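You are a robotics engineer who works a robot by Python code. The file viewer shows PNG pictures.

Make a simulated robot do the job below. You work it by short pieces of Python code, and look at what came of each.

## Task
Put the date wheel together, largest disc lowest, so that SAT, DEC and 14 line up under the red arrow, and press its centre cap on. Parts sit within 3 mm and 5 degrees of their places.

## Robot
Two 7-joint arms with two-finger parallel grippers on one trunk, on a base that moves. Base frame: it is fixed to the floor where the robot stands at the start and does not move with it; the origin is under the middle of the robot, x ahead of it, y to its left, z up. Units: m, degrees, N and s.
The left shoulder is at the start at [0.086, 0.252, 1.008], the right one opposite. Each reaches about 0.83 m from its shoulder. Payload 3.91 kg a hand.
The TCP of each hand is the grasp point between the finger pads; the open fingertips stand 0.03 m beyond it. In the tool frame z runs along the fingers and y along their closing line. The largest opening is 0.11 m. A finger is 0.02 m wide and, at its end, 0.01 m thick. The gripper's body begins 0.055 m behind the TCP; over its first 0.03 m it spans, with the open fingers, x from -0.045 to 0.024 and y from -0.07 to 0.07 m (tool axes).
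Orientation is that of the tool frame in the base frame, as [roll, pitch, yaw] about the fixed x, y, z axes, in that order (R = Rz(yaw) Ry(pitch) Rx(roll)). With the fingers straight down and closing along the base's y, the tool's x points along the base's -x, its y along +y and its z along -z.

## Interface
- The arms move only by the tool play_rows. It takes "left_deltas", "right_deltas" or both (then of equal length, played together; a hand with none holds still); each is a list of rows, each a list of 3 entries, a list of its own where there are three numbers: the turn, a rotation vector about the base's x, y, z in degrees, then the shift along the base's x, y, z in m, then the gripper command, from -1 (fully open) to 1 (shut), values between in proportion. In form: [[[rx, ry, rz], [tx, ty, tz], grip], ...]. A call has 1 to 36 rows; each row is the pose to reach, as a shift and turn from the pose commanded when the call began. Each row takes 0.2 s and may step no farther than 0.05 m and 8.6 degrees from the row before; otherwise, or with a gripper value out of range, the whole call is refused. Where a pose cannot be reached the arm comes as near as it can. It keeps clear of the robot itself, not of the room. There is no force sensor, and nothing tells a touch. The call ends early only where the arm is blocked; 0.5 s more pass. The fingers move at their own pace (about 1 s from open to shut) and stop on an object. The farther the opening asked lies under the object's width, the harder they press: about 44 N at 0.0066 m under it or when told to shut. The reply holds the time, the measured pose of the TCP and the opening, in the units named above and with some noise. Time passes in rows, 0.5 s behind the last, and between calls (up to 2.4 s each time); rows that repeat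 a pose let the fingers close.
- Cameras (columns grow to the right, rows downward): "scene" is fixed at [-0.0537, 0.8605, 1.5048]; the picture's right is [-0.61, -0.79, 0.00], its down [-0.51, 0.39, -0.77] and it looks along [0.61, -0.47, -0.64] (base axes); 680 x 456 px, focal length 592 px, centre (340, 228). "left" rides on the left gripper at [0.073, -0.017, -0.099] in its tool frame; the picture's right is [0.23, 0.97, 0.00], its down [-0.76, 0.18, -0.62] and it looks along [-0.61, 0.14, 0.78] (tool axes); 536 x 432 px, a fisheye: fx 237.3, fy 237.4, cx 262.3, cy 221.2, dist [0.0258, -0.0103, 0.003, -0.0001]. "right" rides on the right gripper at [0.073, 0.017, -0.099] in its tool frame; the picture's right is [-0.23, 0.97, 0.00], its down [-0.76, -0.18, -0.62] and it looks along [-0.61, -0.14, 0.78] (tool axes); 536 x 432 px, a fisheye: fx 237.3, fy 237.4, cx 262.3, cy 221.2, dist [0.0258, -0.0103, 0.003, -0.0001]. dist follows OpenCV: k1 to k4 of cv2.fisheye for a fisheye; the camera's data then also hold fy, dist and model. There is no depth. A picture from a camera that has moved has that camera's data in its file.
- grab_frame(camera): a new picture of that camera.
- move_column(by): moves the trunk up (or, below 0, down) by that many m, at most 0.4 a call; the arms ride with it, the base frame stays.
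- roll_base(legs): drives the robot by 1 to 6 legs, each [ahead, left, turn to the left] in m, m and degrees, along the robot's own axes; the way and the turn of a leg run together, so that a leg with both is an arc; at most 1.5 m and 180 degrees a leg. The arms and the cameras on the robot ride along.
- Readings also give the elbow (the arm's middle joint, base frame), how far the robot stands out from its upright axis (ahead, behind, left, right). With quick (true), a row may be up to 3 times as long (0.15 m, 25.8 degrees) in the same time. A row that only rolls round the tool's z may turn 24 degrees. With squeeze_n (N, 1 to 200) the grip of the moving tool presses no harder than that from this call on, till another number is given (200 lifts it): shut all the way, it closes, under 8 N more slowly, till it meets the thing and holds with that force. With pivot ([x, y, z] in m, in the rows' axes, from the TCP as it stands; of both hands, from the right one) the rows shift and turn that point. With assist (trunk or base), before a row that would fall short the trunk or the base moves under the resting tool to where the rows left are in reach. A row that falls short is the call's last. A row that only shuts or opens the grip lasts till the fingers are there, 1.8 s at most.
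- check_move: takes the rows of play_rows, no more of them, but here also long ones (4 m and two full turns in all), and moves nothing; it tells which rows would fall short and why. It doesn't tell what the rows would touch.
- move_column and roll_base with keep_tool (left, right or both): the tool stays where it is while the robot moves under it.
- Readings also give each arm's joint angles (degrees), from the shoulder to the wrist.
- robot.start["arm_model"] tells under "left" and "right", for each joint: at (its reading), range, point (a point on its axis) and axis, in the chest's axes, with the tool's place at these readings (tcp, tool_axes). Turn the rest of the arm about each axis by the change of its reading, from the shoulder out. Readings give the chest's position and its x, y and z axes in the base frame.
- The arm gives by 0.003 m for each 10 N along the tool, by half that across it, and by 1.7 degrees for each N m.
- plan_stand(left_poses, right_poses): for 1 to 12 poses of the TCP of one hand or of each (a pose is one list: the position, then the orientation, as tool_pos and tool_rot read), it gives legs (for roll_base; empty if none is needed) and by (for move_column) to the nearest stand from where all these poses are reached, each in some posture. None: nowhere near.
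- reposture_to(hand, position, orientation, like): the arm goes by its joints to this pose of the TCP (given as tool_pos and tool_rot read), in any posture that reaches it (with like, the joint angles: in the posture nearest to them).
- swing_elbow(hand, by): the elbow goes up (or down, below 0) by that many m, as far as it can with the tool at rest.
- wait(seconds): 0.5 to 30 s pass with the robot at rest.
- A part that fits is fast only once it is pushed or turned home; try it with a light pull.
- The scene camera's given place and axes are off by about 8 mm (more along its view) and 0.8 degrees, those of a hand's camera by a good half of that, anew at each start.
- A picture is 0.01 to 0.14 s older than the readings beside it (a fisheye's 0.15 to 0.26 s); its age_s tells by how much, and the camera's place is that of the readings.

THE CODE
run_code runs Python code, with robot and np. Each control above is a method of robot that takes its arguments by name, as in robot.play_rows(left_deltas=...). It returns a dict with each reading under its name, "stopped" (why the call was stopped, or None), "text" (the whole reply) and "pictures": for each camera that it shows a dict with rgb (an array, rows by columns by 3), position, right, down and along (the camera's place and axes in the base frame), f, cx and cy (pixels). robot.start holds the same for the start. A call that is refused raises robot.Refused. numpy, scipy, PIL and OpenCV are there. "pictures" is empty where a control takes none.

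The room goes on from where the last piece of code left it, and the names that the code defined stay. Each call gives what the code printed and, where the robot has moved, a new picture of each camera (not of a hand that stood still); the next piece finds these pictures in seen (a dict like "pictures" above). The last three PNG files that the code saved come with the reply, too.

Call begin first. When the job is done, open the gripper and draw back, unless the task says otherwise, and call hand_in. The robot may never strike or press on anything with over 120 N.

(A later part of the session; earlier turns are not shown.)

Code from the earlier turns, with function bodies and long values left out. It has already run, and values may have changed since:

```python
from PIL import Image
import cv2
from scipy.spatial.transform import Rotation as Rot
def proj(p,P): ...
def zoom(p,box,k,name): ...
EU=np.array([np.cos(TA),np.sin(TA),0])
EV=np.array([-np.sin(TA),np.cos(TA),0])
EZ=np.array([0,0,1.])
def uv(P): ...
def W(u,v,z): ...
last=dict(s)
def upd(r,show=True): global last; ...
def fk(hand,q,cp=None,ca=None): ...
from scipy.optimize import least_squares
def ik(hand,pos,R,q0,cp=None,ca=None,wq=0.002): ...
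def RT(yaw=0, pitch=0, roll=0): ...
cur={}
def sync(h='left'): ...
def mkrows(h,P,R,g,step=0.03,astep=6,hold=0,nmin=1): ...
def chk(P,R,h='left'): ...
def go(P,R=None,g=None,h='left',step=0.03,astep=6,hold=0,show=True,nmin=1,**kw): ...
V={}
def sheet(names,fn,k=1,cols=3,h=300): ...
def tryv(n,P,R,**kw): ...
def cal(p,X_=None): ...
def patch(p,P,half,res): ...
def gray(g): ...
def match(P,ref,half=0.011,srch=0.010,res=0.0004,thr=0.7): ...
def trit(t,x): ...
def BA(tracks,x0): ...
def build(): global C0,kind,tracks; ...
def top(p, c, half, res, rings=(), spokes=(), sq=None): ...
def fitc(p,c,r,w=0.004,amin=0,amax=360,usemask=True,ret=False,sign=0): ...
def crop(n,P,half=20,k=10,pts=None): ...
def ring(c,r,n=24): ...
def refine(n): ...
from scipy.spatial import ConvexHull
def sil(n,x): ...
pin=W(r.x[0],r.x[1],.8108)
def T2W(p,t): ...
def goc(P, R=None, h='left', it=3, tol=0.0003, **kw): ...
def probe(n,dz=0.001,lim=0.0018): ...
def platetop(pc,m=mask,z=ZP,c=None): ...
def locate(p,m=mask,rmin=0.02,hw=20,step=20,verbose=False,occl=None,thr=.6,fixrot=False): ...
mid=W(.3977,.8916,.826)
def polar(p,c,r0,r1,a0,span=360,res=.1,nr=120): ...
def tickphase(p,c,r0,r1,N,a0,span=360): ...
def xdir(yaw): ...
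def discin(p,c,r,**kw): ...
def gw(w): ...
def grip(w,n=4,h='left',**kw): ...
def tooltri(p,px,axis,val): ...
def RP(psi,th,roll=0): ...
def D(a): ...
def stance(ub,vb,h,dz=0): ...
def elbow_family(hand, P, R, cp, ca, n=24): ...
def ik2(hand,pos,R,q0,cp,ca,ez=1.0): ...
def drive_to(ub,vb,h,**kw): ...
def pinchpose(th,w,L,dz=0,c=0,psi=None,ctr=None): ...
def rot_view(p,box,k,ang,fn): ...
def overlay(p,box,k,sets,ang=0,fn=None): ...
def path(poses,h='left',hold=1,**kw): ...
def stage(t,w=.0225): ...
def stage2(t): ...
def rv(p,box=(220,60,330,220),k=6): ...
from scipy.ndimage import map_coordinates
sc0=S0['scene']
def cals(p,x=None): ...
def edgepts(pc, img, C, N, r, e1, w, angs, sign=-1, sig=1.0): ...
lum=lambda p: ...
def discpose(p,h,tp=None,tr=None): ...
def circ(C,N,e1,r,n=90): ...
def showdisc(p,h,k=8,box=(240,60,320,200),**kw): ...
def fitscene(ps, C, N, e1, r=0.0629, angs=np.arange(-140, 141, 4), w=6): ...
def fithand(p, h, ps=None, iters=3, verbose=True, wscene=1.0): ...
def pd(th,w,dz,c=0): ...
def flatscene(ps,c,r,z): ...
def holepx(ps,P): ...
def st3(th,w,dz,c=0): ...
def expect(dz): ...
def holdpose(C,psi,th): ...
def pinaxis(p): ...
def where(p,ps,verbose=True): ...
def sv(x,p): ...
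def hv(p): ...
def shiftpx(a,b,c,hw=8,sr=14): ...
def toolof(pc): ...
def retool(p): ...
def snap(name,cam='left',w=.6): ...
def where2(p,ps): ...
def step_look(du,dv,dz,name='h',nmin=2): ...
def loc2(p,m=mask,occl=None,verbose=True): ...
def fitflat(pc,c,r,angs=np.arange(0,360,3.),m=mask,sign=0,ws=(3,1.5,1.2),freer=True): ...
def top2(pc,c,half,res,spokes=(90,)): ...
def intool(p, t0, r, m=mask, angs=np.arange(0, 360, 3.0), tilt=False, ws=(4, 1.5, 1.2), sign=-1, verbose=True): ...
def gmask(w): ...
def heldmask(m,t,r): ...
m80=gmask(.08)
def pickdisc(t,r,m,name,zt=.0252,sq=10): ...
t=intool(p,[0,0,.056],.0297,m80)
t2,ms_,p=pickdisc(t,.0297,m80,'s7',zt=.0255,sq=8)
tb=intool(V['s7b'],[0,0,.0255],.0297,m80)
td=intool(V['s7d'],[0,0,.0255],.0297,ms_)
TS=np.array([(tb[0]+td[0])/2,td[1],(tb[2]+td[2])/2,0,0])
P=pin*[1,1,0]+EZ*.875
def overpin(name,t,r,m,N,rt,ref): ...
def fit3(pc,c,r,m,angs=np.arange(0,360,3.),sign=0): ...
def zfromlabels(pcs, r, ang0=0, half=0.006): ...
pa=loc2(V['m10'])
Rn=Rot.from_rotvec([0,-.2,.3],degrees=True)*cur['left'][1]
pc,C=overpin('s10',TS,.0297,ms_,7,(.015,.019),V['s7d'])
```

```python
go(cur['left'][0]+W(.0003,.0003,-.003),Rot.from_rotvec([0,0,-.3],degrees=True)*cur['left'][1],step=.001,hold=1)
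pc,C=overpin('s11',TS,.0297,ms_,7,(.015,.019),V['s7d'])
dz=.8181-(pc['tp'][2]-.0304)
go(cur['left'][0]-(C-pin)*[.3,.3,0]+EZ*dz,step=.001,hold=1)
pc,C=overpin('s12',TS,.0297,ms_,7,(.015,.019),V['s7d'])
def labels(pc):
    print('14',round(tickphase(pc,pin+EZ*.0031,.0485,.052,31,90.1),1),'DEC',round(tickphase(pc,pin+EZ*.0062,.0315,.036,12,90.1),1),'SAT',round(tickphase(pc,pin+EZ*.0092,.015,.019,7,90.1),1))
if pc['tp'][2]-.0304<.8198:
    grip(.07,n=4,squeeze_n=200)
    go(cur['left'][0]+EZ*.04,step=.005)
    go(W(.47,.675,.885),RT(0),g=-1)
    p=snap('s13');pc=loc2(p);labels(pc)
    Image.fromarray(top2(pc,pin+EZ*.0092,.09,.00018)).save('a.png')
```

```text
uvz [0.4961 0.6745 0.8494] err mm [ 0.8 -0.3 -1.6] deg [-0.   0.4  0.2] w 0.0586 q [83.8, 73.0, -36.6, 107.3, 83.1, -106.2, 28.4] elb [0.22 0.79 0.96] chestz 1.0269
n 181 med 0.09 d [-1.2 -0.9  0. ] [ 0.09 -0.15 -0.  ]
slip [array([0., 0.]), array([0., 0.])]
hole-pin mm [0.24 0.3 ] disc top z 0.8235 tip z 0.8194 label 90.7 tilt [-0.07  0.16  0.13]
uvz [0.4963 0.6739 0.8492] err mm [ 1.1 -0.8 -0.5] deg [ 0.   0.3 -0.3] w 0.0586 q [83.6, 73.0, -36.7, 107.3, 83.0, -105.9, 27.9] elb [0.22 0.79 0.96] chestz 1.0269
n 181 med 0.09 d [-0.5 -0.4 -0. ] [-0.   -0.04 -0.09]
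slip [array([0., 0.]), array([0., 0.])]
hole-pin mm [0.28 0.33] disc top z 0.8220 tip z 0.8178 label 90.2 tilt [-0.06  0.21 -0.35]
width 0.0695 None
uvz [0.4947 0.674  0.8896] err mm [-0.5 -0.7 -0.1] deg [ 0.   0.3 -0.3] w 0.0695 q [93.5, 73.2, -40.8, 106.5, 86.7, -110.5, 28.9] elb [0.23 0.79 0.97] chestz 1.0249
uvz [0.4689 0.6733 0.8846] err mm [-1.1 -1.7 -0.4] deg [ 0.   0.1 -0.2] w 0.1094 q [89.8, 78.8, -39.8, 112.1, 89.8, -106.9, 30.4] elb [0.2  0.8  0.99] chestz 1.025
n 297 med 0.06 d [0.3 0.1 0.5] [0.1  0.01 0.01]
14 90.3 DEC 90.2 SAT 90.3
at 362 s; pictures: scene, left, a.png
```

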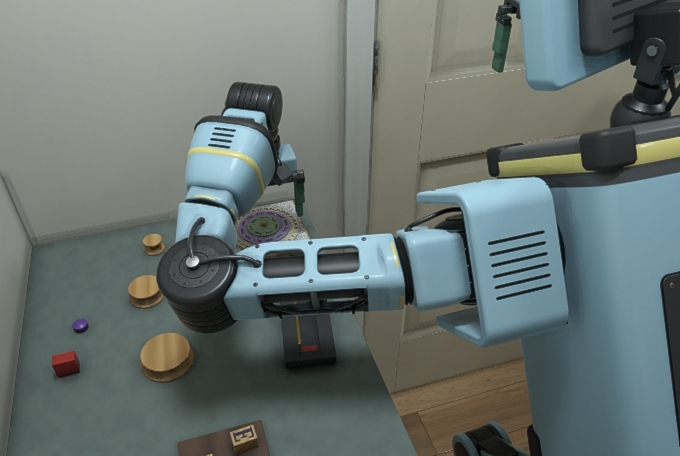

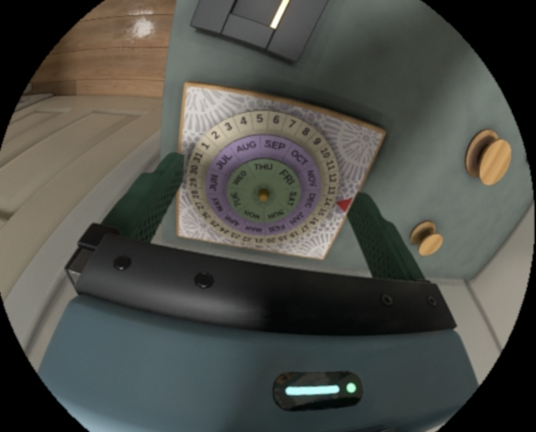

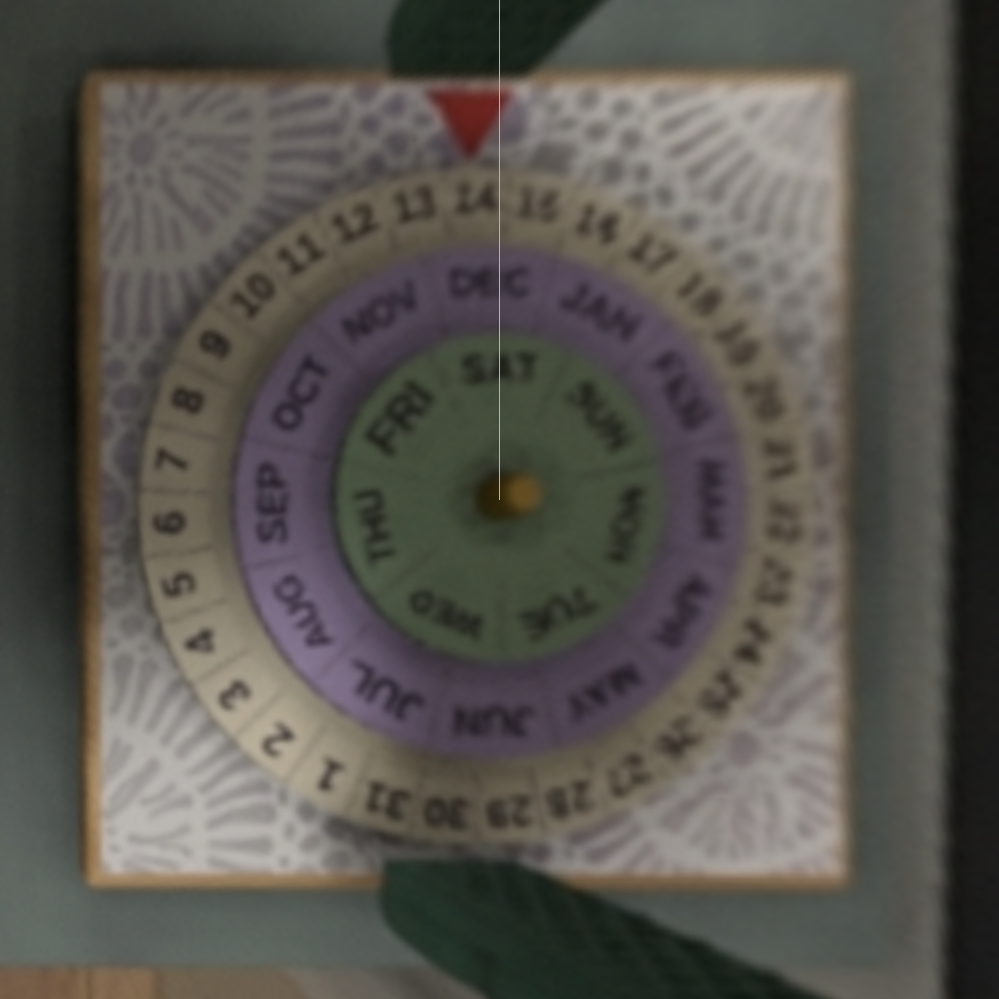

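```python
go(W(.40,.82,.91),RT(50),g=gw(.045))
P=W(.355,.985,.875);chk(P,RT(85));go(P,RT(85),step=.02,hold=1)
p=snap('k0')
ns=['k0','d3','m0','m1','b5','t5','e1','c5','f2']
cap0=W(.355,.992,.801)
data={};CC={n:cal(V[n]) for n in ns}
for n in ns:
    c=proj(CC[n],cap0+EZ*.006).round().astype(int);hw=int(.02/np.linalg.norm(CC[n]['position']-cap0)*260)+3
    ys,xs=np.mgrid[max(c[1]-hw,0):c[1]+hw+1,c[0]-hw:c[0]+hw+1];g=V[n]['rgb'][ys,xs].astype(float)
    data[n]=(np.stack([xs,ys],-1).reshape(-1,2),((g[...,2]-g[...,1])/(g[...,2]+g[...,1]+20)).ravel())
def capmodel(x):
    c=W(x[0],x[1],x[2]);return np.vstack([ring(c,x[3],32),ring(c+EZ*x[4],x[3],32),ring(c+EZ*(x[4]+x[5]*.75),x[3]*.6,32),ring(c+EZ*(x[4]+x[5]),x[3]*.1,32)])
def f(x):
    out=[]
    for i,n in enumerate(ns):
        pts=proj(CC[n],capmodel(x))+x[6+2*i:8+2*i];Hq=ConvexHull(pts).equations;d=(data[n][0]@Hq[:,:2].T+Hq[:,2]).max(1);m=1/(1+np.exp(np.clip(d/.55,-30,30)))
        A=np.c_[m,np.ones_like(m)];y=data[n][1];out.append(y-A@np.linalg.lstsq(A,y,rcond=None)[0])
    return np.r_[np.concatenate(out),x[6:]*.05]
r=least_squares(f,np.r_[.355,.992,.801,.011,.009,.002,np.zeros(2*len(ns))],x_scale=[.001]*6+[1]*(2*len(ns)));xc=r.x;print(xc[:6],xc[6:].round(1))
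ims=[crop(n,cap0+EZ*.006,25,8,capmodel(xc)) for n in ns[:8]]
Image.fromarray(np.vstack([np.hstack(ims[:4]),np.hstack(ims[4:])])).save('a.png')
```

```text
uvz [0.4002 0.8196 0.9072] err mm [ 0.2 -0.4 -2.8] deg [-0.3  0.1  0.2] w 0.0444 q [83.9, 102.6, -42.8, 100.9, 99.8, -95.2, 52.5] elb [0.1  0.8  1.07] chestz 1.025
every row is in reach
uvz [0.3556 0.9841 0.8738] err mm [ 0.6 -0.9 -1.2] deg [0.2 0.1 0. ] w 0.0444 q [81.4, 100.7, -49.6, 68.2, 97.6, -90.5, 55.4] elb [0.1  0.8  1.05] chestz 1.0275
[0.3565 0.9927 0.8013 0.011  0.0075 0.0053] [-2.1  0.6 -1.2  1.9  1.4 -0.7 -0.1 -3.2 -0.8  0.2 -1.6  0.1 -1.   0.1  0.3  2.7  4.1 -2.1]
at 367 s; pictures: scene, left, a.png
```

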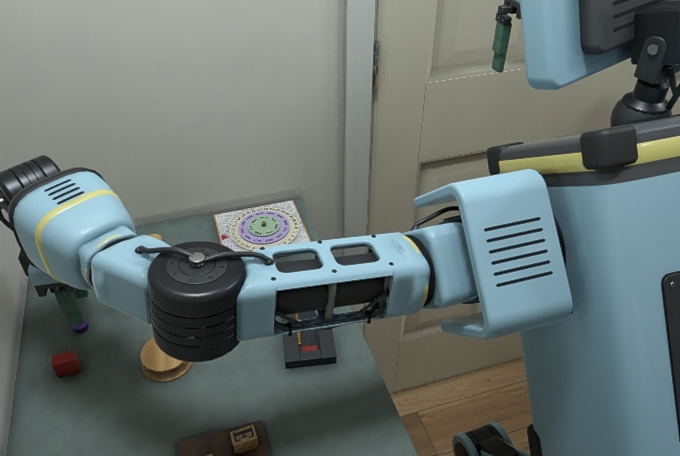

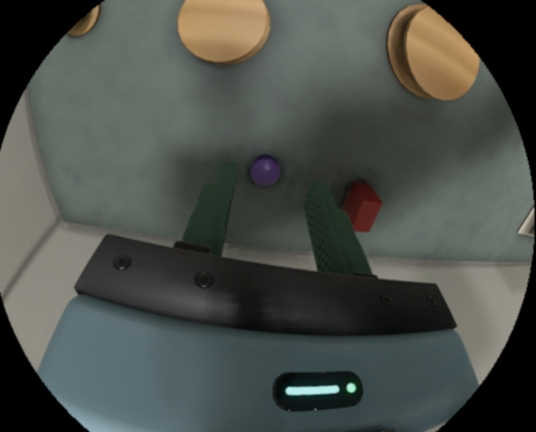

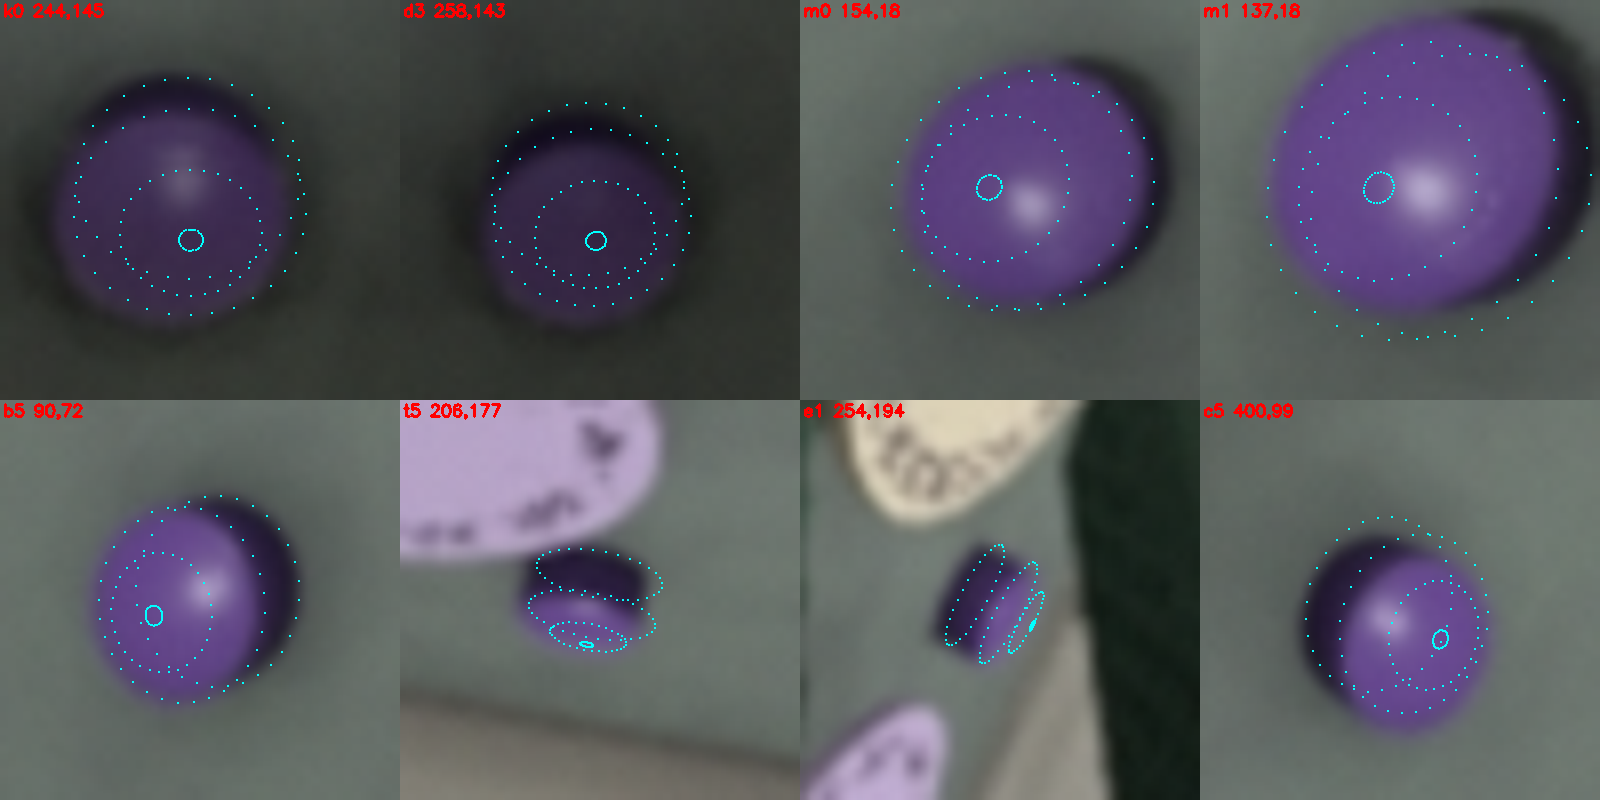

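```python
def capfit(p,x0,free=(0,1),m=None,verbose=True):
    # x: tool x,y, z of bottom, radius, side height, dome height ; silhouette and top-edge fit on the purple colour
    pc=p if p.get('done') else cal(p);c=proj(pc,T2W(p,[x0[0],x0[1],x0[2]-.006])).round().astype(int)
    ys,xs=np.mgrid[c[1]-28:c[1]+29,c[0]-28:c[0]+29];g=p['rgb'][ys,xs].astype(float);y=((g[...,2]-g[...,1])/(g[...,2]+g[...,1]+20)).ravel();xy=np.stack([xs,ys],-1).reshape(-1,2)
    ok=np.ones(len(y),bool) if m is None else m[ys,xs].ravel()>0
    def model(x):
        b=np.array([x[0],x[1],x[2]])
        return p['tp']+p['tr'].apply(np.vstack([ring(b,x[3],48),ring(b-EZ*x[4],x[3],48),ring(b-EZ*(x[4]+x[5]*.64),x[3]*.6,24)]))
    def f(z):
        x=np.array(x0,float);x[list(free)]=z;Hq=ConvexHull(proj(pc,model(x))).equations;d=(xy@Hq[:,:2].T+Hq[:,2]).max(1);mm=1/(1+np.exp(np.clip(d/.55,-30,30)))
        A=np.c_[mm,np.ones_like(mm)][ok];return y[ok]-A@np.linalg.lstsq(A,y[ok],rcond=None)[0]
    r=least_squares(f,np.array(x0)[list(free)],x_scale=.001);x=np.array(x0,float);x[list(free)]=r.x
    if verbose:print('cap in tool mm',(x*1000).round(2))
    return x,model(x)
capc=W(.357,.9932,0)
go(capc+EZ*.846,step=.008,hold=1)
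p=snap('k1');x,_=capfit(p,[0,0,p['tp'][2]-.8008,.011,.009,.003])
go(cur['left'][0]+RT(85).apply([x[0],x[1],0])-EZ*.011,step=.003,hold=1)
for z in (.832,.830,.8285):
    P=cur['left'][0].copy();P[2]=z;go(P,step=.001,hold=1,show=False)
    p=snap('k2');print(z,uv(p['tp0']),uv(p['tp']));x,mp=capfit(p,[0,0,.0304,.011,.009,.003],free=(0,1,3))
Image.fromarray(crop('k2',T2W(p,[0,0,.025]),45,10,mp)).save('a.png')
```

```text
uvz [0.3582 0.9912 0.845 ] err mm [ 1.2 -2.  -1. ] deg [0.2 0.1 0. ] w 0.0444 q [80.1, 99.1, -52.4, 65.8, 98.4, -86.6, 53.8] elb [0.11 0.81 1.05] chestz 1.0275
cap in tool mm [-0.6   0.13 45.09 11.    9.    3.  ]
uvz [0.3554 0.9938 0.8346] err mm [-1.5 -0.  -0.4] deg [0.2 0.1 0. ] w 0.0444 q [79.6, 99.0, -54.0, 65.6, 99.3, -84.7, 53.5] elb [0.11 0.81 1.05] chestz 1.0275
0.832 [0.3571 0.9937 0.8314] [0.3565 0.9943 0.8311]
cap in tool mm [ 1.65 -1.19 30.4  10.81  9.    3.  ]
0.83 [0.3576 0.9929 0.8308] [0.3569 0.9941 0.8293]
cap in tool mm [ 0.81 -0.92 30.4  10.98  9.    3.  ]
0.8285 [0.3575 0.9928 0.8307] [0.3568 0.9942 0.8293]
cap in tool mm [ 0.79 -0.93 30.4  11.    9.    3.  ]
at 375 s; pictures: scene, left, a.png
```

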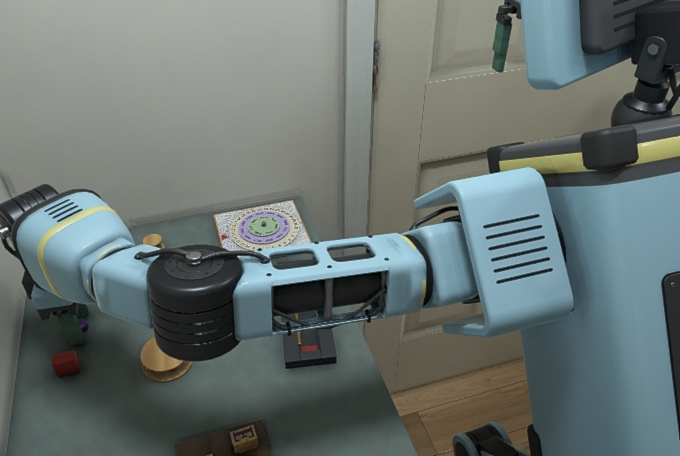

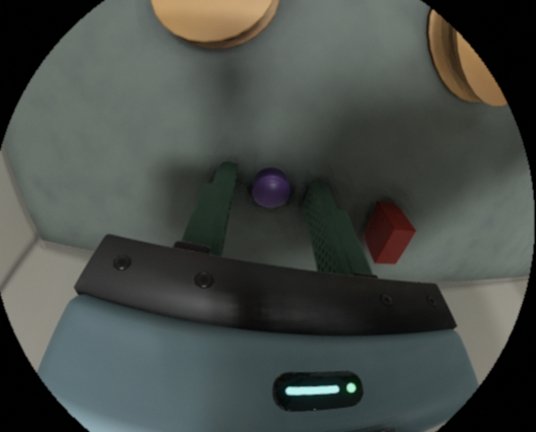

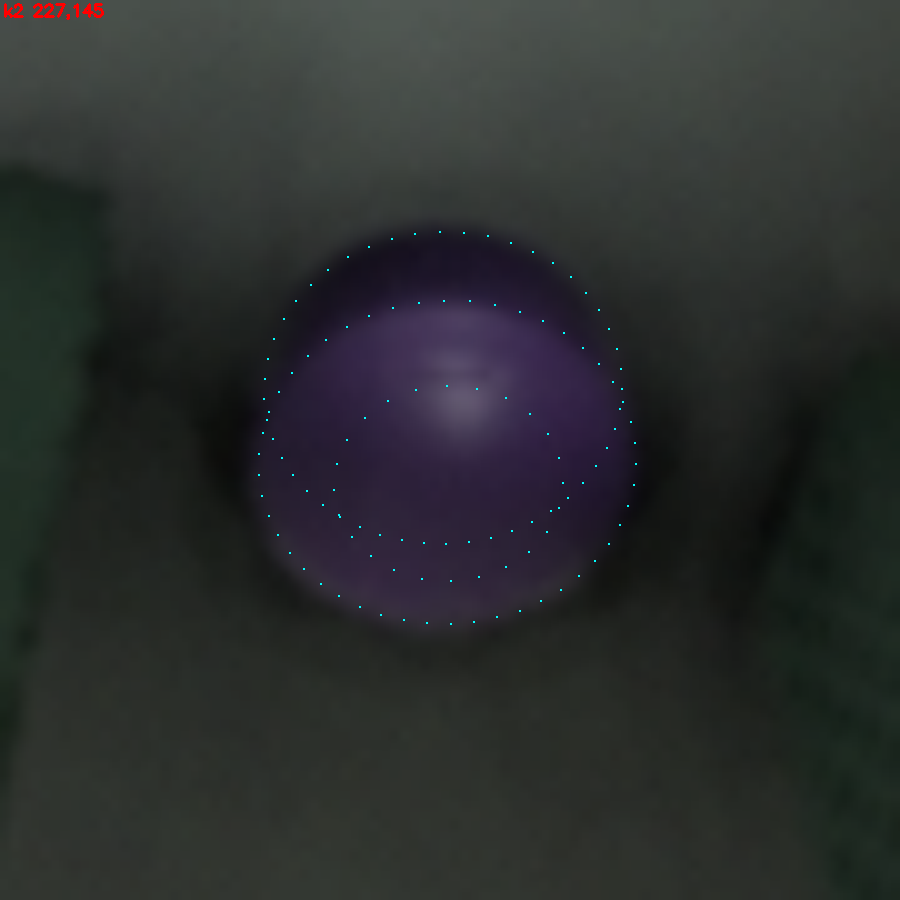

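```python
P=cur['left'][0].copy();P[2]=.8303;go(P,step=.001,hold=1)
p=snap('k3');x,mp=capfit(p,[0,0,.0304,.011,.009,.003])
grip(0,n=8,squeeze_n=30);mk=gmask(.021)
p=snap('k4');x,mp=capfit(p,[0,0,.0304,.011,.009,.003])
go(cur['left'][0]+EZ*.015,step=.003,hold=1)
p=snap('k5');x,mp=capfit(p,[0,0,.0304,.011,.009,.003]);print(last['left_grip_width'])
Image.fromarray(np.hstack([crop(n,T2W(V[n],[0,0,.025]),35,10,capfit(V[n],[0,0,.0304,.011,.009,.003],verbose=False)[1]) for n in('k4','k5')])).save('a.png')
```

```text
uvz [0.3574 0.9924 0.8308] err mm [ 0.5 -1.4  0.5] deg [ 0.3 -0.   0. ] w 0.0442 q [79.3, 98.9, -54.6, 65.7, 99.6, -83.8, 53.6] elb [0.11 0.81 1.05] chestz 1.0275
cap in tool mm [ 0.4  -0.92 30.4  11.    9.    3.  ]
width 0.0208 None
cap in tool mm [ 0.03  0.87 30.4  11.    9.    3.  ]
uvz [0.3578 0.9933 0.8446] err mm [ 0.8 -0.5 -0.7] deg [ 0.1 -0.  -0.1] w 0.0208 q [79.7, 99.3, -52.4, 65.7, 98.9, -86.1, 53.6] elb [0.11 0.81 1.05] chestz 1.0275
cap in tool mm [ 0.39  0.76 30.4  11.    9.    3.  ]
0.0208
at 381 s; pictures: scene, left, a.png
```

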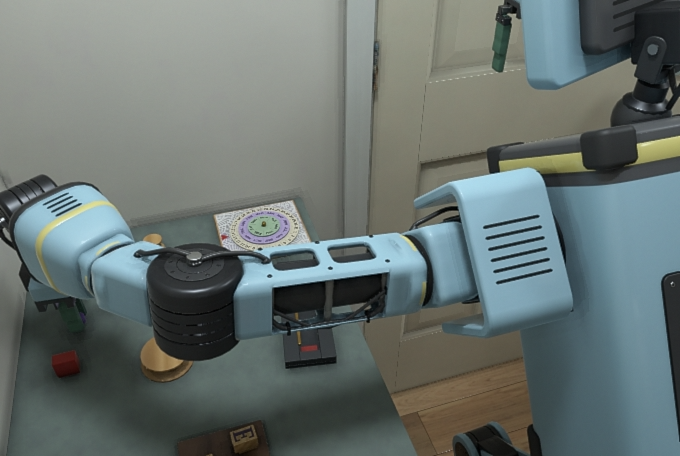

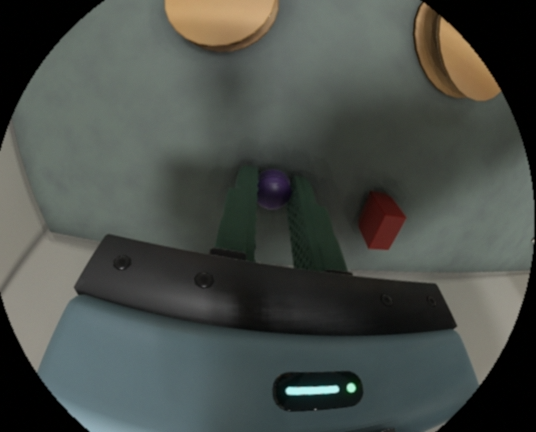

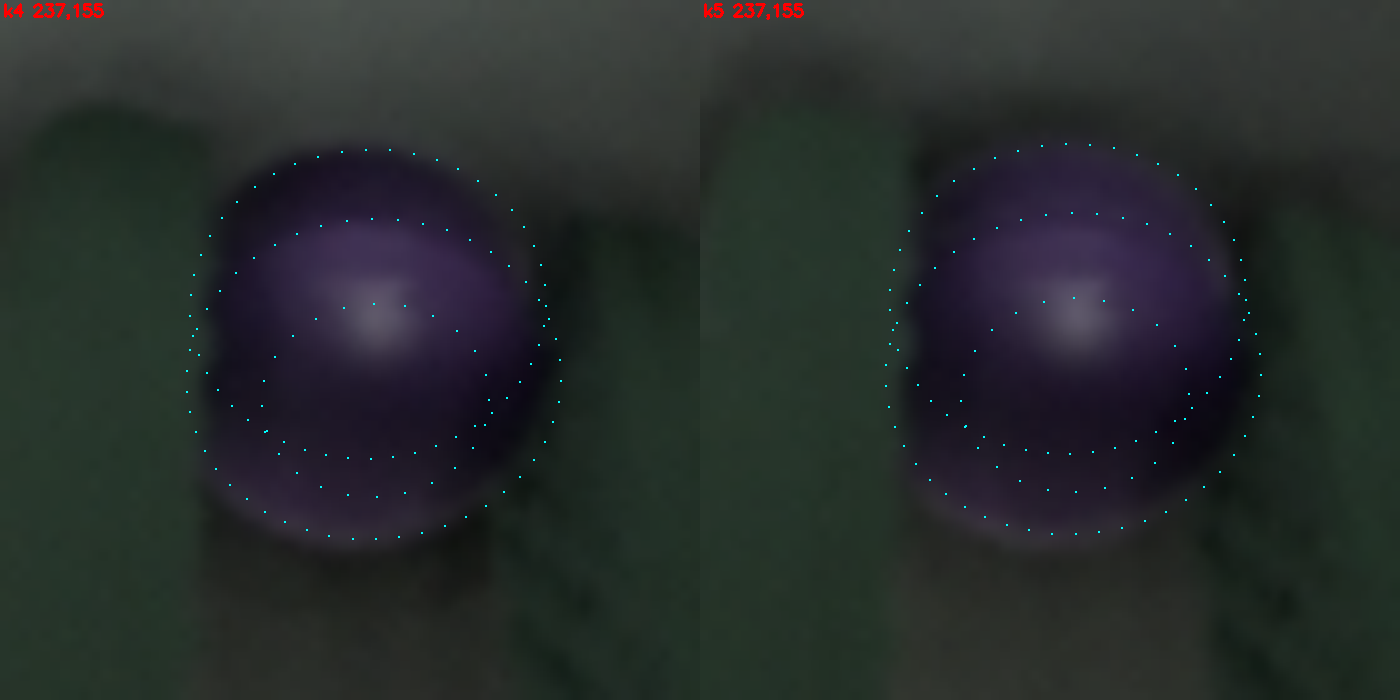

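```python
TC=np.array([-.0001,-.0002,.0306])
go(cur['left'][0]+EZ*.05,step=.012)
go(W(.43,.76,.895),RT(0),step=.015,astep=6)
P=pin*[1,1,0]+EZ*.88;chk(P,RT(0));go(P,step=.015)
go(pin*[1,1,0]+EZ*.864,Rot.from_rotvec([0,-.15,0],degrees=True)*RT(0),step=.004,hold=1)
def overcap(name):
    p=snap(name);pc=loc2(p,heldmask(mk,np.array([0,0,.02]),.012),verbose=False);C=T2W(pc,TC)
    print('cap-pin mm',(uv(C-pin)[:2]*1000).round(2),'cap bottom z %.4f'%C[2],'cmd bottom %.4f'%(cur['left'][0][2]-.0306),'tilt',(pc['tr']*RT(0).inv()).as_rotvec(degrees=True).round(2),'in hand',shiftpx(V['k5'],p,(273,186),14,5),'w',last['left_grip_width'])
    return pc,C
pc,C=overcap('k6')
zoom(V['k6'],(180,100,380,260),6,'a.png')
```

```text
uvz [0.3572 0.9924 0.8925] err mm [ 0.3 -1.4 -2.8] deg [ 0.1 -0.  -0.1] w 0.0208 q [80.8, 98.6, -43.0, 64.1, 93.9, -95.5, 53.3] elb [0.11 0.81 1.05] chestz 1.0275
uvz [0.4313 0.7588 0.8956] err mm [ 1.3 -1.2  0.6] deg [-0.1  0.1 -0.2] w 0.0208 q [88.8, 93.7, -44.0, 107.2, 95.3, -99.0, 14.7] elb [0.13 0.81 1.03] chestz 1.0278
every row is in reach
uvz [0.4953 0.6746 0.8786] err mm [ 0.7  0.6 -1.4] deg [-0.1  0.1 -0.1] w 0.0208 q [92.4, 74.1, -42.2, 106.8, 86.5, -108.1, 28.7] elb [0.22 0.79 0.98] chestz 1.0278
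uvz [0.4953 0.6736 0.8637] err mm [ 0.7 -0.4 -0.3] deg [-0.2  0.3 -0.1] w 0.0208 q [90.3, 74.6, -42.8, 107.3, 85.8, -105.5, 28.6] elb [0.22 0.79 0.97] chestz 1.0278
cap-pin mm [-0.43 -0.45] cap bottom z 0.8324 cmd bottom 0.8334 tilt [-0.2   0.22 -0.15] in hand (array([ 5. , -4.5]), 0.41) w 0.0208
at 390 s; pictures: scene, left, a.png
```

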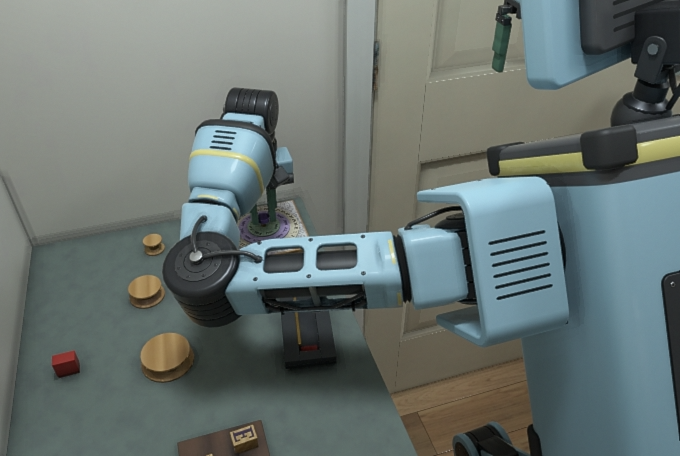

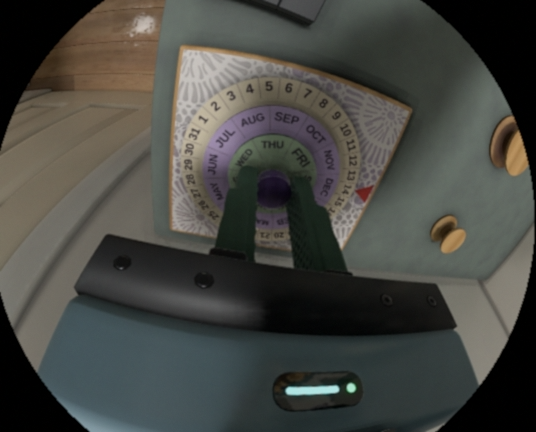

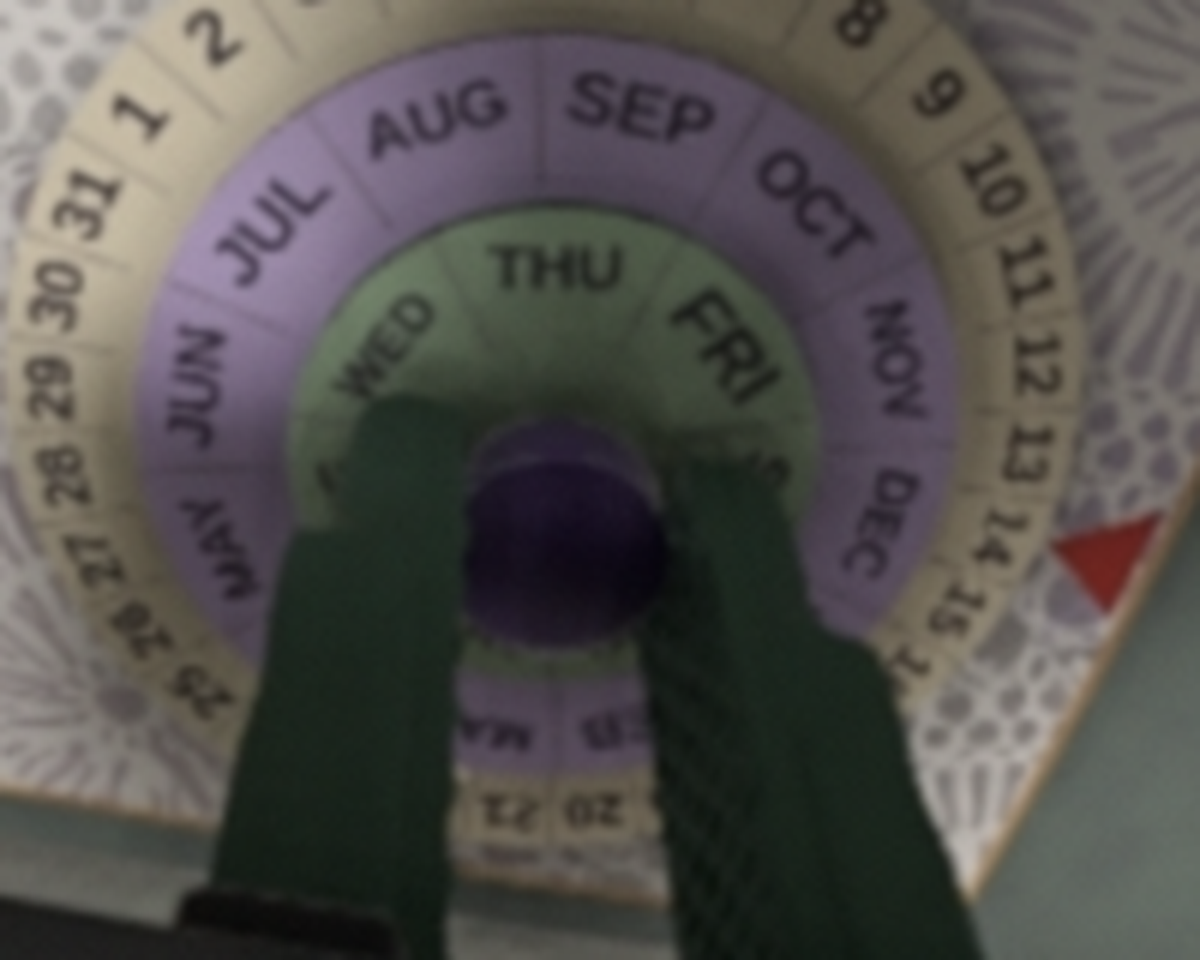

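```python
go(cur['left'][0]+W(.0003,.0004,-.004),step=.002,hold=1,show=False);pc,C=overcap('k7')
for i in range(3):
    if np.linalg.norm((C-pin)[:2])<.0006:break
    go(cur['left'][0]-(C-pin)*[.6,.6,0],hold=1,show=False);pc,C=overcap('k7')
for i in range(4):
    go(cur['left'][0]-EZ*.002,step=.001,hold=1,show=False);pc,C=overcap('k8%d'%i)
    if C[2]-(cur['left'][0][2]-.0306)>.002:break
Image.fromarray(np.hstack([np.array(Image.fromarray(V[n]['rgb']).crop((233,140,313,230)).resize((640,720),Image.BICUBIC)) for n in ('k7','k8%d'%i)])).save('a.png')
```

```text
cap-pin mm [-0.42 -0.47] cap bottom z 0.8286 cmd bottom 0.8294 tilt [-0.2   0.24 -0.14] in hand (array([ 5.  , -4.25]), 0.38) w 0.0208
cap-pin mm [0.85 0.18] cap bottom z 0.8276 cmd bottom 0.8294 tilt [-0.2   0.24 -0.15] in hand (array([ 5.  , -4.25]), 0.34) w 0.0208
cap-pin mm [0.86 0.2 ] cap bottom z 0.8277 cmd bottom 0.8294 tilt [-0.2   0.23 -0.14] in hand (array([ 5., -4.]), 0.34) w 0.0208
cap-pin mm [0.35 0.35] cap bottom z 0.8287 cmd bottom 0.8294 tilt [-0.2   0.24 -0.13] in hand (array([ 5. , -4.5]), 0.36) w 0.0208
cap-pin mm [ 0.13 -0.76] cap bottom z 0.8263 cmd bottom 0.8274 tilt [-0.2   0.24 -0.14] in hand (array([ 5., -4.]), 0.32) w 0.0208
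cap-pin mm [-0.02 -0.56] cap bottom z 0.8241 cmd bottom 0.8254 tilt [-0.19  0.25 -0.15] in hand (array([ 5.  , -2.75]), 0.3) w 0.0208
cap-pin mm [ 0.01 -0.51] cap bottom z 0.8221 cmd bottom 0.8234 tilt [-0.21  0.24 -0.14] in hand (array([ 4.5 , -2.25]), 0.29) w 0.0208
cap-pin mm [-0.45 -0.4 ] cap bottom z 0.8204 cmd bottom 0.8214 tilt [-0.2   0.23 -0.14] in hand (array([ 5., -2.]), 0.28) w 0.0208
at 402 s; pictures: scene, left, a.png
```

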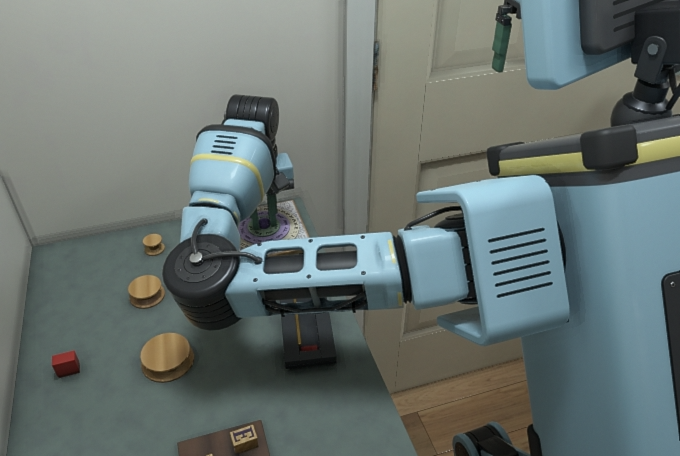

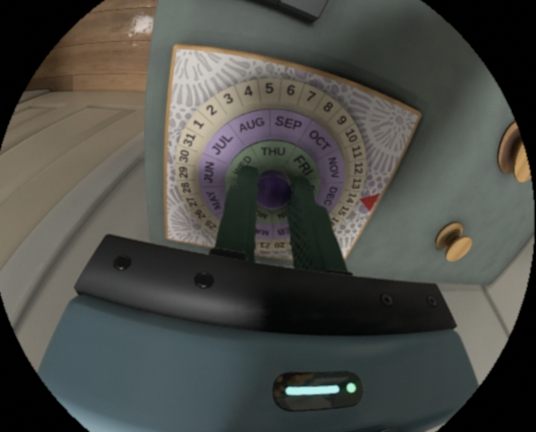

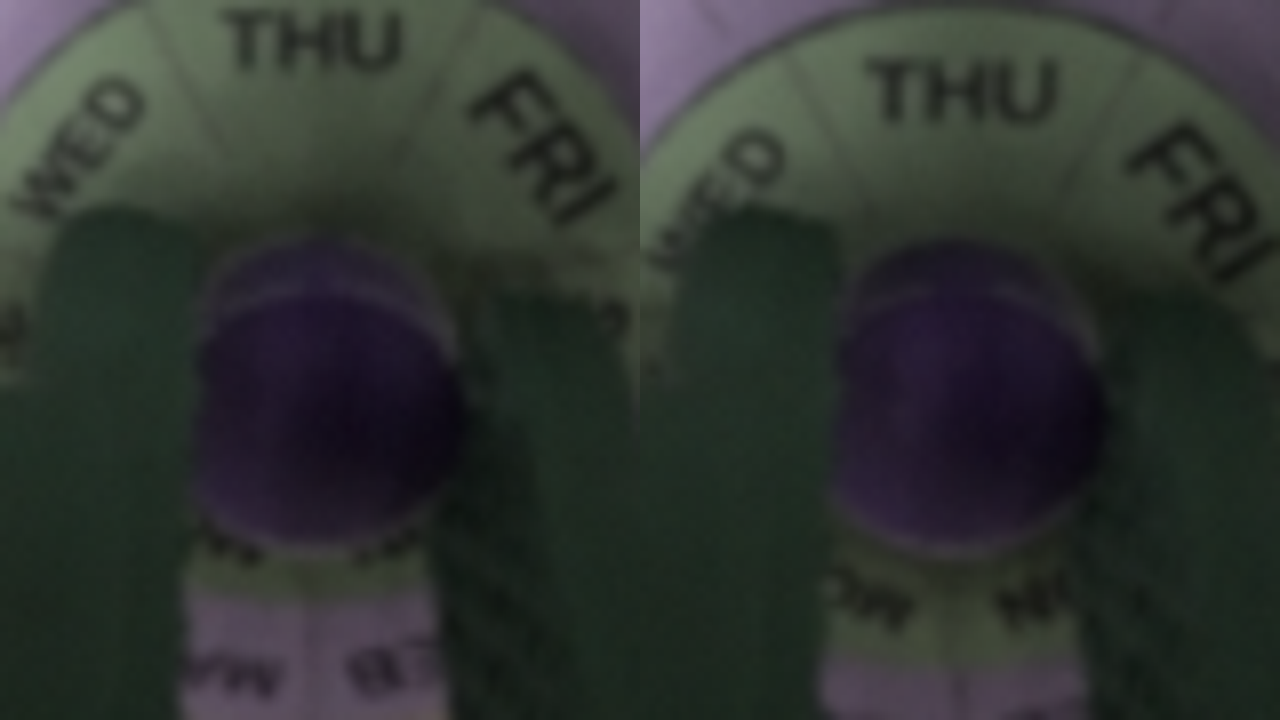

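```python
go(cur['left'][0]-EZ*.0006,hold=1,show=False);pc,C=overcap('k9')
grip(.034,n=4,squeeze_n=200)
go(cur['left'][0]+EZ*.024,step=.004,hold=1)
p=snap('k10');m34=gmask(.034);pc=loc2(p,m34);labels(pc)
def capworld(pc,z=.8202):
    t=pc['tr'].inv().apply(pin*[1,1,0]+EZ*z-pc['tp']);x,mp=capfit(pc,[*t,.011,.009,.003],verbose=False)
    C=T2W(pc,x[:3]);print('cap if its bottom is at',z,'-> offset mm',(uv(C-pin)[:2]*1000).round(2));return C
capworld(pc)
grip(0,n=5);m0=gmask(0)
def pressread(name):
    p=snap(name);pc=loc2(p,m0,verbose=False);tip=T2W(pc,[0,0,.0304])
    print('cmd tip %.4f'%(cur['left'][0][2]-.0304),'seen tip %.4f'%tip[2],'xy',(uv(tip-pin)[:2]*1000).round(1));return tip
tip=pressread('k11')
P=cur['left'][0]-(tip-pin)*[1,1,0];P[2]=.8655;go(P,step=.002,hold=1,show=False);tip=pressread('k12')
for z in (.8625,.8605,.8585,.8565,.8545):
    P=cur['left'][0].copy();P[2]=z;go(P,step=.001,hold=1,show=False);tip=pressread('k13')
```

```text
cap-pin mm [-0.64 -0.22] cap bottom z 0.8199 cmd bottom 0.8208 tilt [-0.19  0.22 -0.14] in hand (array([ 4.5, -2. ]), 0.28) w 0.0208
width 0.0339 None
uvz [0.4939 0.6746 0.8753] err mm [-0.2  0.2 -0.1] deg [ 0.2 -0.  -0.1] w 0.0339 q [91.3, 74.2, -41.8, 107.5, 85.9, -107.6, 29.0] elb [0.22 0.79 0.98] chestz 1.0278
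n 224 med 0.07 d [ 0.5 -0.8 -0.2] [ 0.04 -0.18 -0.03]
14 90.1 DEC 90.3 SAT 89.1
cap if its bottom is at 0.8202 -> offset mm [-0.05  0.25]
width 0.0 None
cmd tip 0.8450 seen tip 0.8439 xy [-1.3 -0.1]
cmd tip 0.8351 seen tip 0.8340 xy [0.8 0.2]
cmd tip 0.8321 seen tip 0.8331 xy [0.9 0.2]
cmd tip 0.8301 seen tip 0.8331 xy [0.9 0.2]
cmd tip 0.8281 seen tip 0.8330 xy [0.9 0.2]
cmd tip 0.8261 seen tip 0.8329 xy [0.9 0.2]
cmd tip 0.8241 seen tip 0.8329 xy [0.9 0.2]
at 418 s; pictures: scene, left
```

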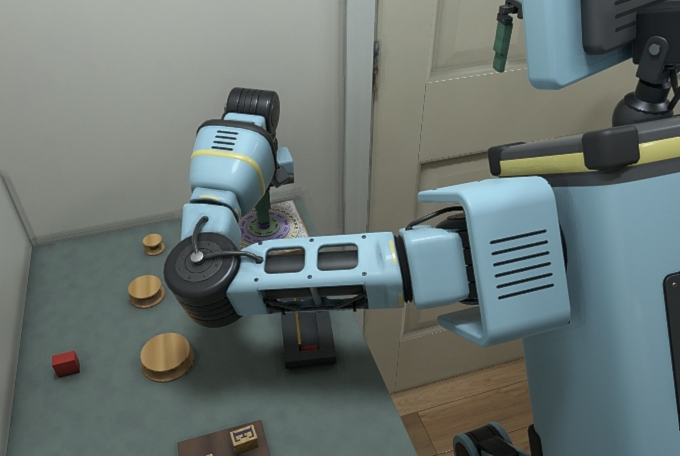

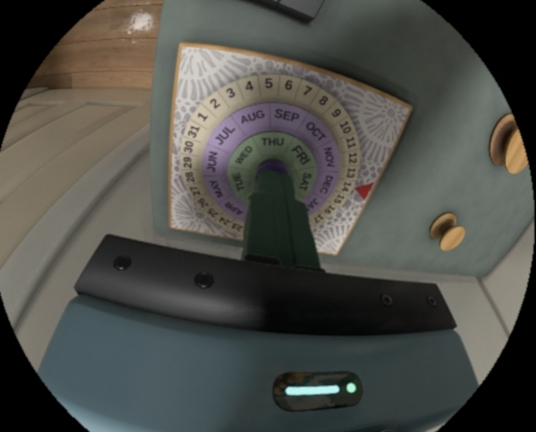

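```python
P=cur['left'][0].copy();P[2]=.875;go(P,step=.003,hold=1,show=False)
grip(.034,n=4)
P=cur['left'][0]-W(.0005,0,0);P[2]=.8537;go(P,step=.004,hold=1,show=False)
p=snap('q0');pc=loc2(p,m34);labels(pc);print('tip',uv(T2W(pc,[0,0,.0304])-pin*[1,1,0]));C0_=capworld(pc)
grip(0,n=10,squeeze_n=3)
def capz(name):
    p=snap(name);pc=loc2(p,heldmask(mk,np.array([0,0,.02]),.013),verbose=False);tip=T2W(pc,[0,0,.0304])
    # rows of the cap's near bottom edge and far top edge along the middle of the gap
    zz=np.arange(-.004,.008,.0001);g=lambda Q:map_coordinates(p['rgb'][...,1].astype(float)-p['rgb'][...,2],proj(pc,Q)[...,::-1].transpose(2,0,1),order=1).mean(1)
    a=np.radians(np.arange(-25,26,5));base=pin*[1,1,0]+EZ*.8202
    near=g(base+.011*(-np.cos(a)[None,:,None]*EU+np.sin(a)[None,:,None]*EV)+zz[:,None,None]*EZ)
    far=g(base+EZ*.009+.011*(np.cos(a)[None,:,None]*EU+np.sin(a)[None,:,None]*EV)+zz[:,None,None]*EZ)
    e=lambda y,sg:zz[(sg*np.gradient(cv2.GaussianBlur(y[:,None],(0,0),5)[:,0])).argmax()]*1000
    ps=robot.grab_frame(camera='scene')['pictures']['scene']
    print('cmd tip %.4f seen tip %.4f'%(cur['left'][0][2]-.0304,tip[2]),'cap rise mm near %.1f far %.1f'%(e(near,-1),e(far,1)),'w',last['left_grip_width'],'plate corner',shiftpx(sc0,ps,(215,216),5,3)[0])
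capz('q1')
for i in range(3):
    go(cur['left'][0]+EZ*.001,hold=1,show=False);capz('q2')
Image.fromarray(np.hstack([np.array(Image.fromarray(V[n]['rgb']).crop((233,140,313,230)).resize((640,720),Image.BICUBIC)) for n in ('q1','q2')])).save('a.png')
```

```text
width 0.0339 None
n 215 med 0.09 d [-0.9  0.2 -0.9] [ 0.16 -0.1   0.  ]
14 90.4 DEC 90.2 SAT 89.2
tip [0.0008 0.0004 0.8222]
cap if its bottom is at 0.8202 -> offset mm [0.73 0.31]
width 0.021 None
cmd tip 0.8233 seen tip 0.8224 cap rise mm near 0.5 far 0.9 w 0.021 plate corner [ 3.   -0.75]
cmd tip 0.8243 seen tip 0.8224 cap rise mm near 1.1 far 0.9 w 0.021 plate corner [ 3.  -0.5]
cmd tip 0.8253 seen tip 0.8224 cap rise mm near 0.8 far 0.9 w 0.021 plate corner [ 3.   -0.75]
cmd tip 0.8263 seen tip 0.8224 cap rise mm near 0.7 far 0.9 w 0.021 plate corner [ 3.  -1.5]
at 431 s; pictures: scene, left, a.png
```

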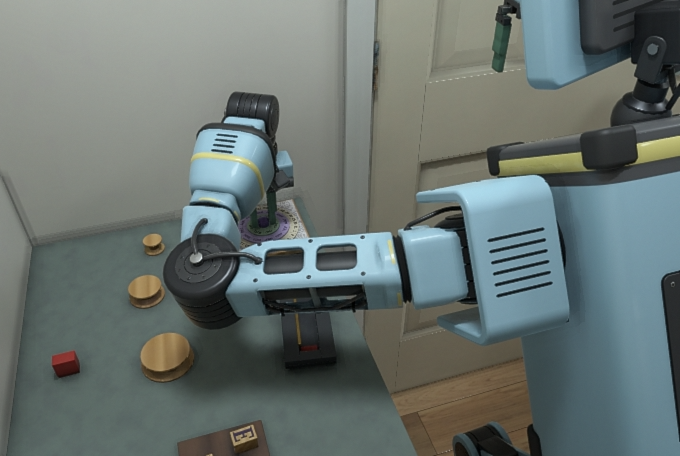

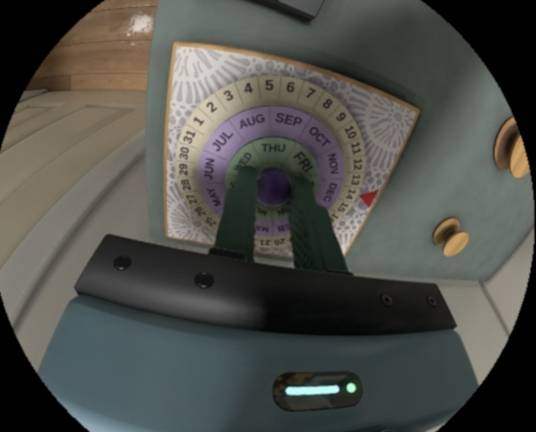

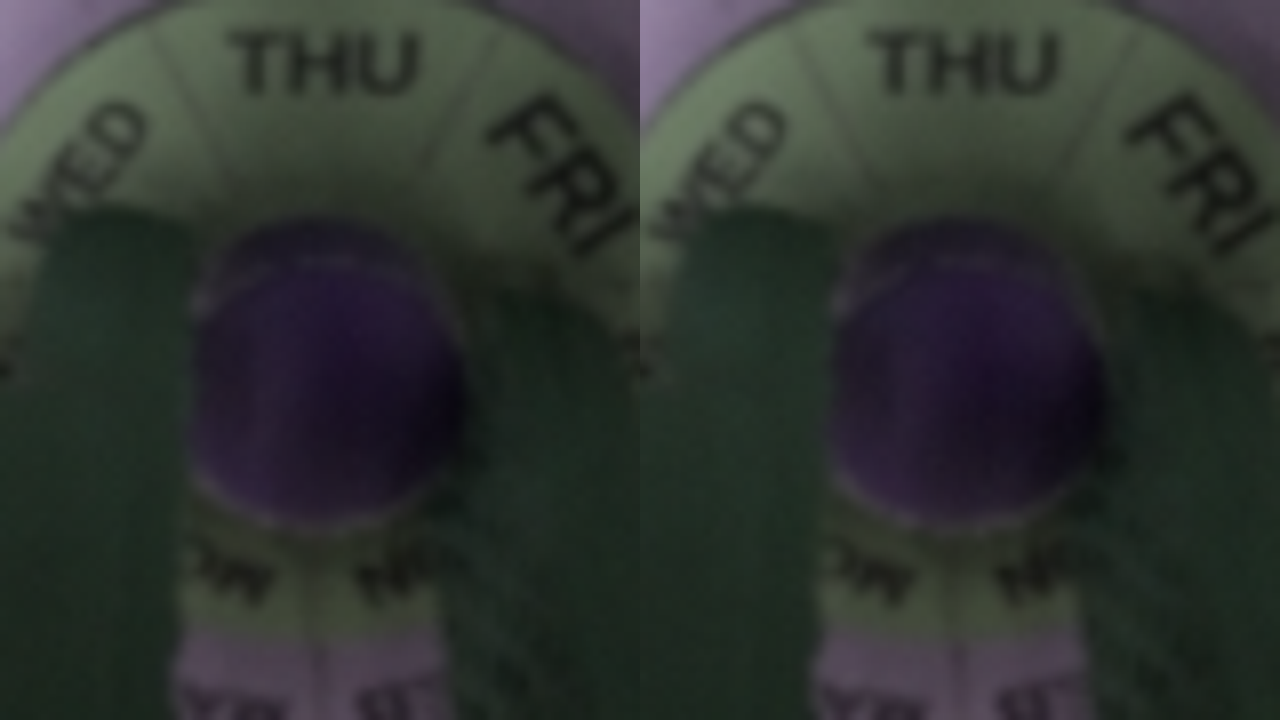

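```python
print('abs z',V['q1']['tp0'][2],V['q2']['tp0'][2],'stand shift px',shiftpx(V['q1'],V['q2'],(450,235),14,4))
go(cur['left'][0]-EZ*.003,step=.001,hold=1,show=False)
grip(.036,n=5,squeeze_n=200)
go(cur['left'][0]+EZ*.03,step=.005)
go(W(.47,.675,.885),RT(0),g=-1)
p=snap('z0');pa=loc2(p);labels(pa);capworld(pa)
go(W(.47,.74,.89),RT(70),astep=7)
p=snap('z1');pb=loc2(p);labels(pb);capworld(pb)
for q in (pa,pb):
    for nm,r_,z,sg in (('big',.0629,.814,0),('mid',.04715,.817,0),('small',.0297,.82,0)):
        c,rr,res,n=fitflat(q,pin*[1,1,0]+EZ*z,r_,sign=sg,ws=(1.5,1.2),freer=False);print(nm,(uv(c-pin)[:2]*1000).round(1),end='; ')
    print()
Image.fromarray(np.hstack([top2(pa,pin+EZ*.006,.09,.0002,()),top2(pb,pin+EZ*.006,.09,.0002)])).save('a.png')
```

```text
abs z 0.8538 0.8563 stand shift px (array([-2.  , -1.25]), 1.0)
width 0.0365 None
uvz [0.4943 0.6744 0.8824] err mm [-0.6 -0.1 -1.3] deg [ 0.3  0.1 -0.1] w 0.0365 q [91.7, 73.4, -40.4, 106.9, 85.9, -109.4, 28.9] elb [0.22 0.79 0.97] chestz 1.027
uvz [0.4718 0.6741 0.884 ] err mm [ 1.8 -0.9 -1. ] deg [-0.1 -0.1 -0.2] w 0.1091 q [89.1, 78.3, -39.1, 111.6, 89.4, -107.0, 30.1] elb [0.2  0.79 0.98] chestz 1.027
n 293 med 0.05 d [-0.5  0.6  2. ] [ 0.07 -0.14 -0.03]
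14 90.3 DEC 90.0 SAT 89.6
cap if its bottom is at 0.8202 -> offset mm [0.8  0.33]
uvz [0.4715 0.7403 0.8887] err mm [ 1.5  0.3 -1.3] deg [-0.2  0.1  0. ] w 0.1091 q [85.8, 83.1, -36.6, 102.9, 89.3, -105.1, 87.8] elb [0.18 0.8  1.  ] chestz 1.027
n 193 med 0.08 d [-0.1  1.  -1.1] [ 0.24  0.02 -0.06]
14 90.0 DEC 90.1 SAT 89.6
cap if its bottom is at 0.8202 -> offset mm [0.09 0.06]
big [-0.6 -0.3]; mid [0.6 0.1]; small [0.7 0.6]; 
big [-0.7 -0.4]; mid [ 0.3 -0. ]; small [0.4 0.5];
at 440 s; pictures: scene, left, a.png
```

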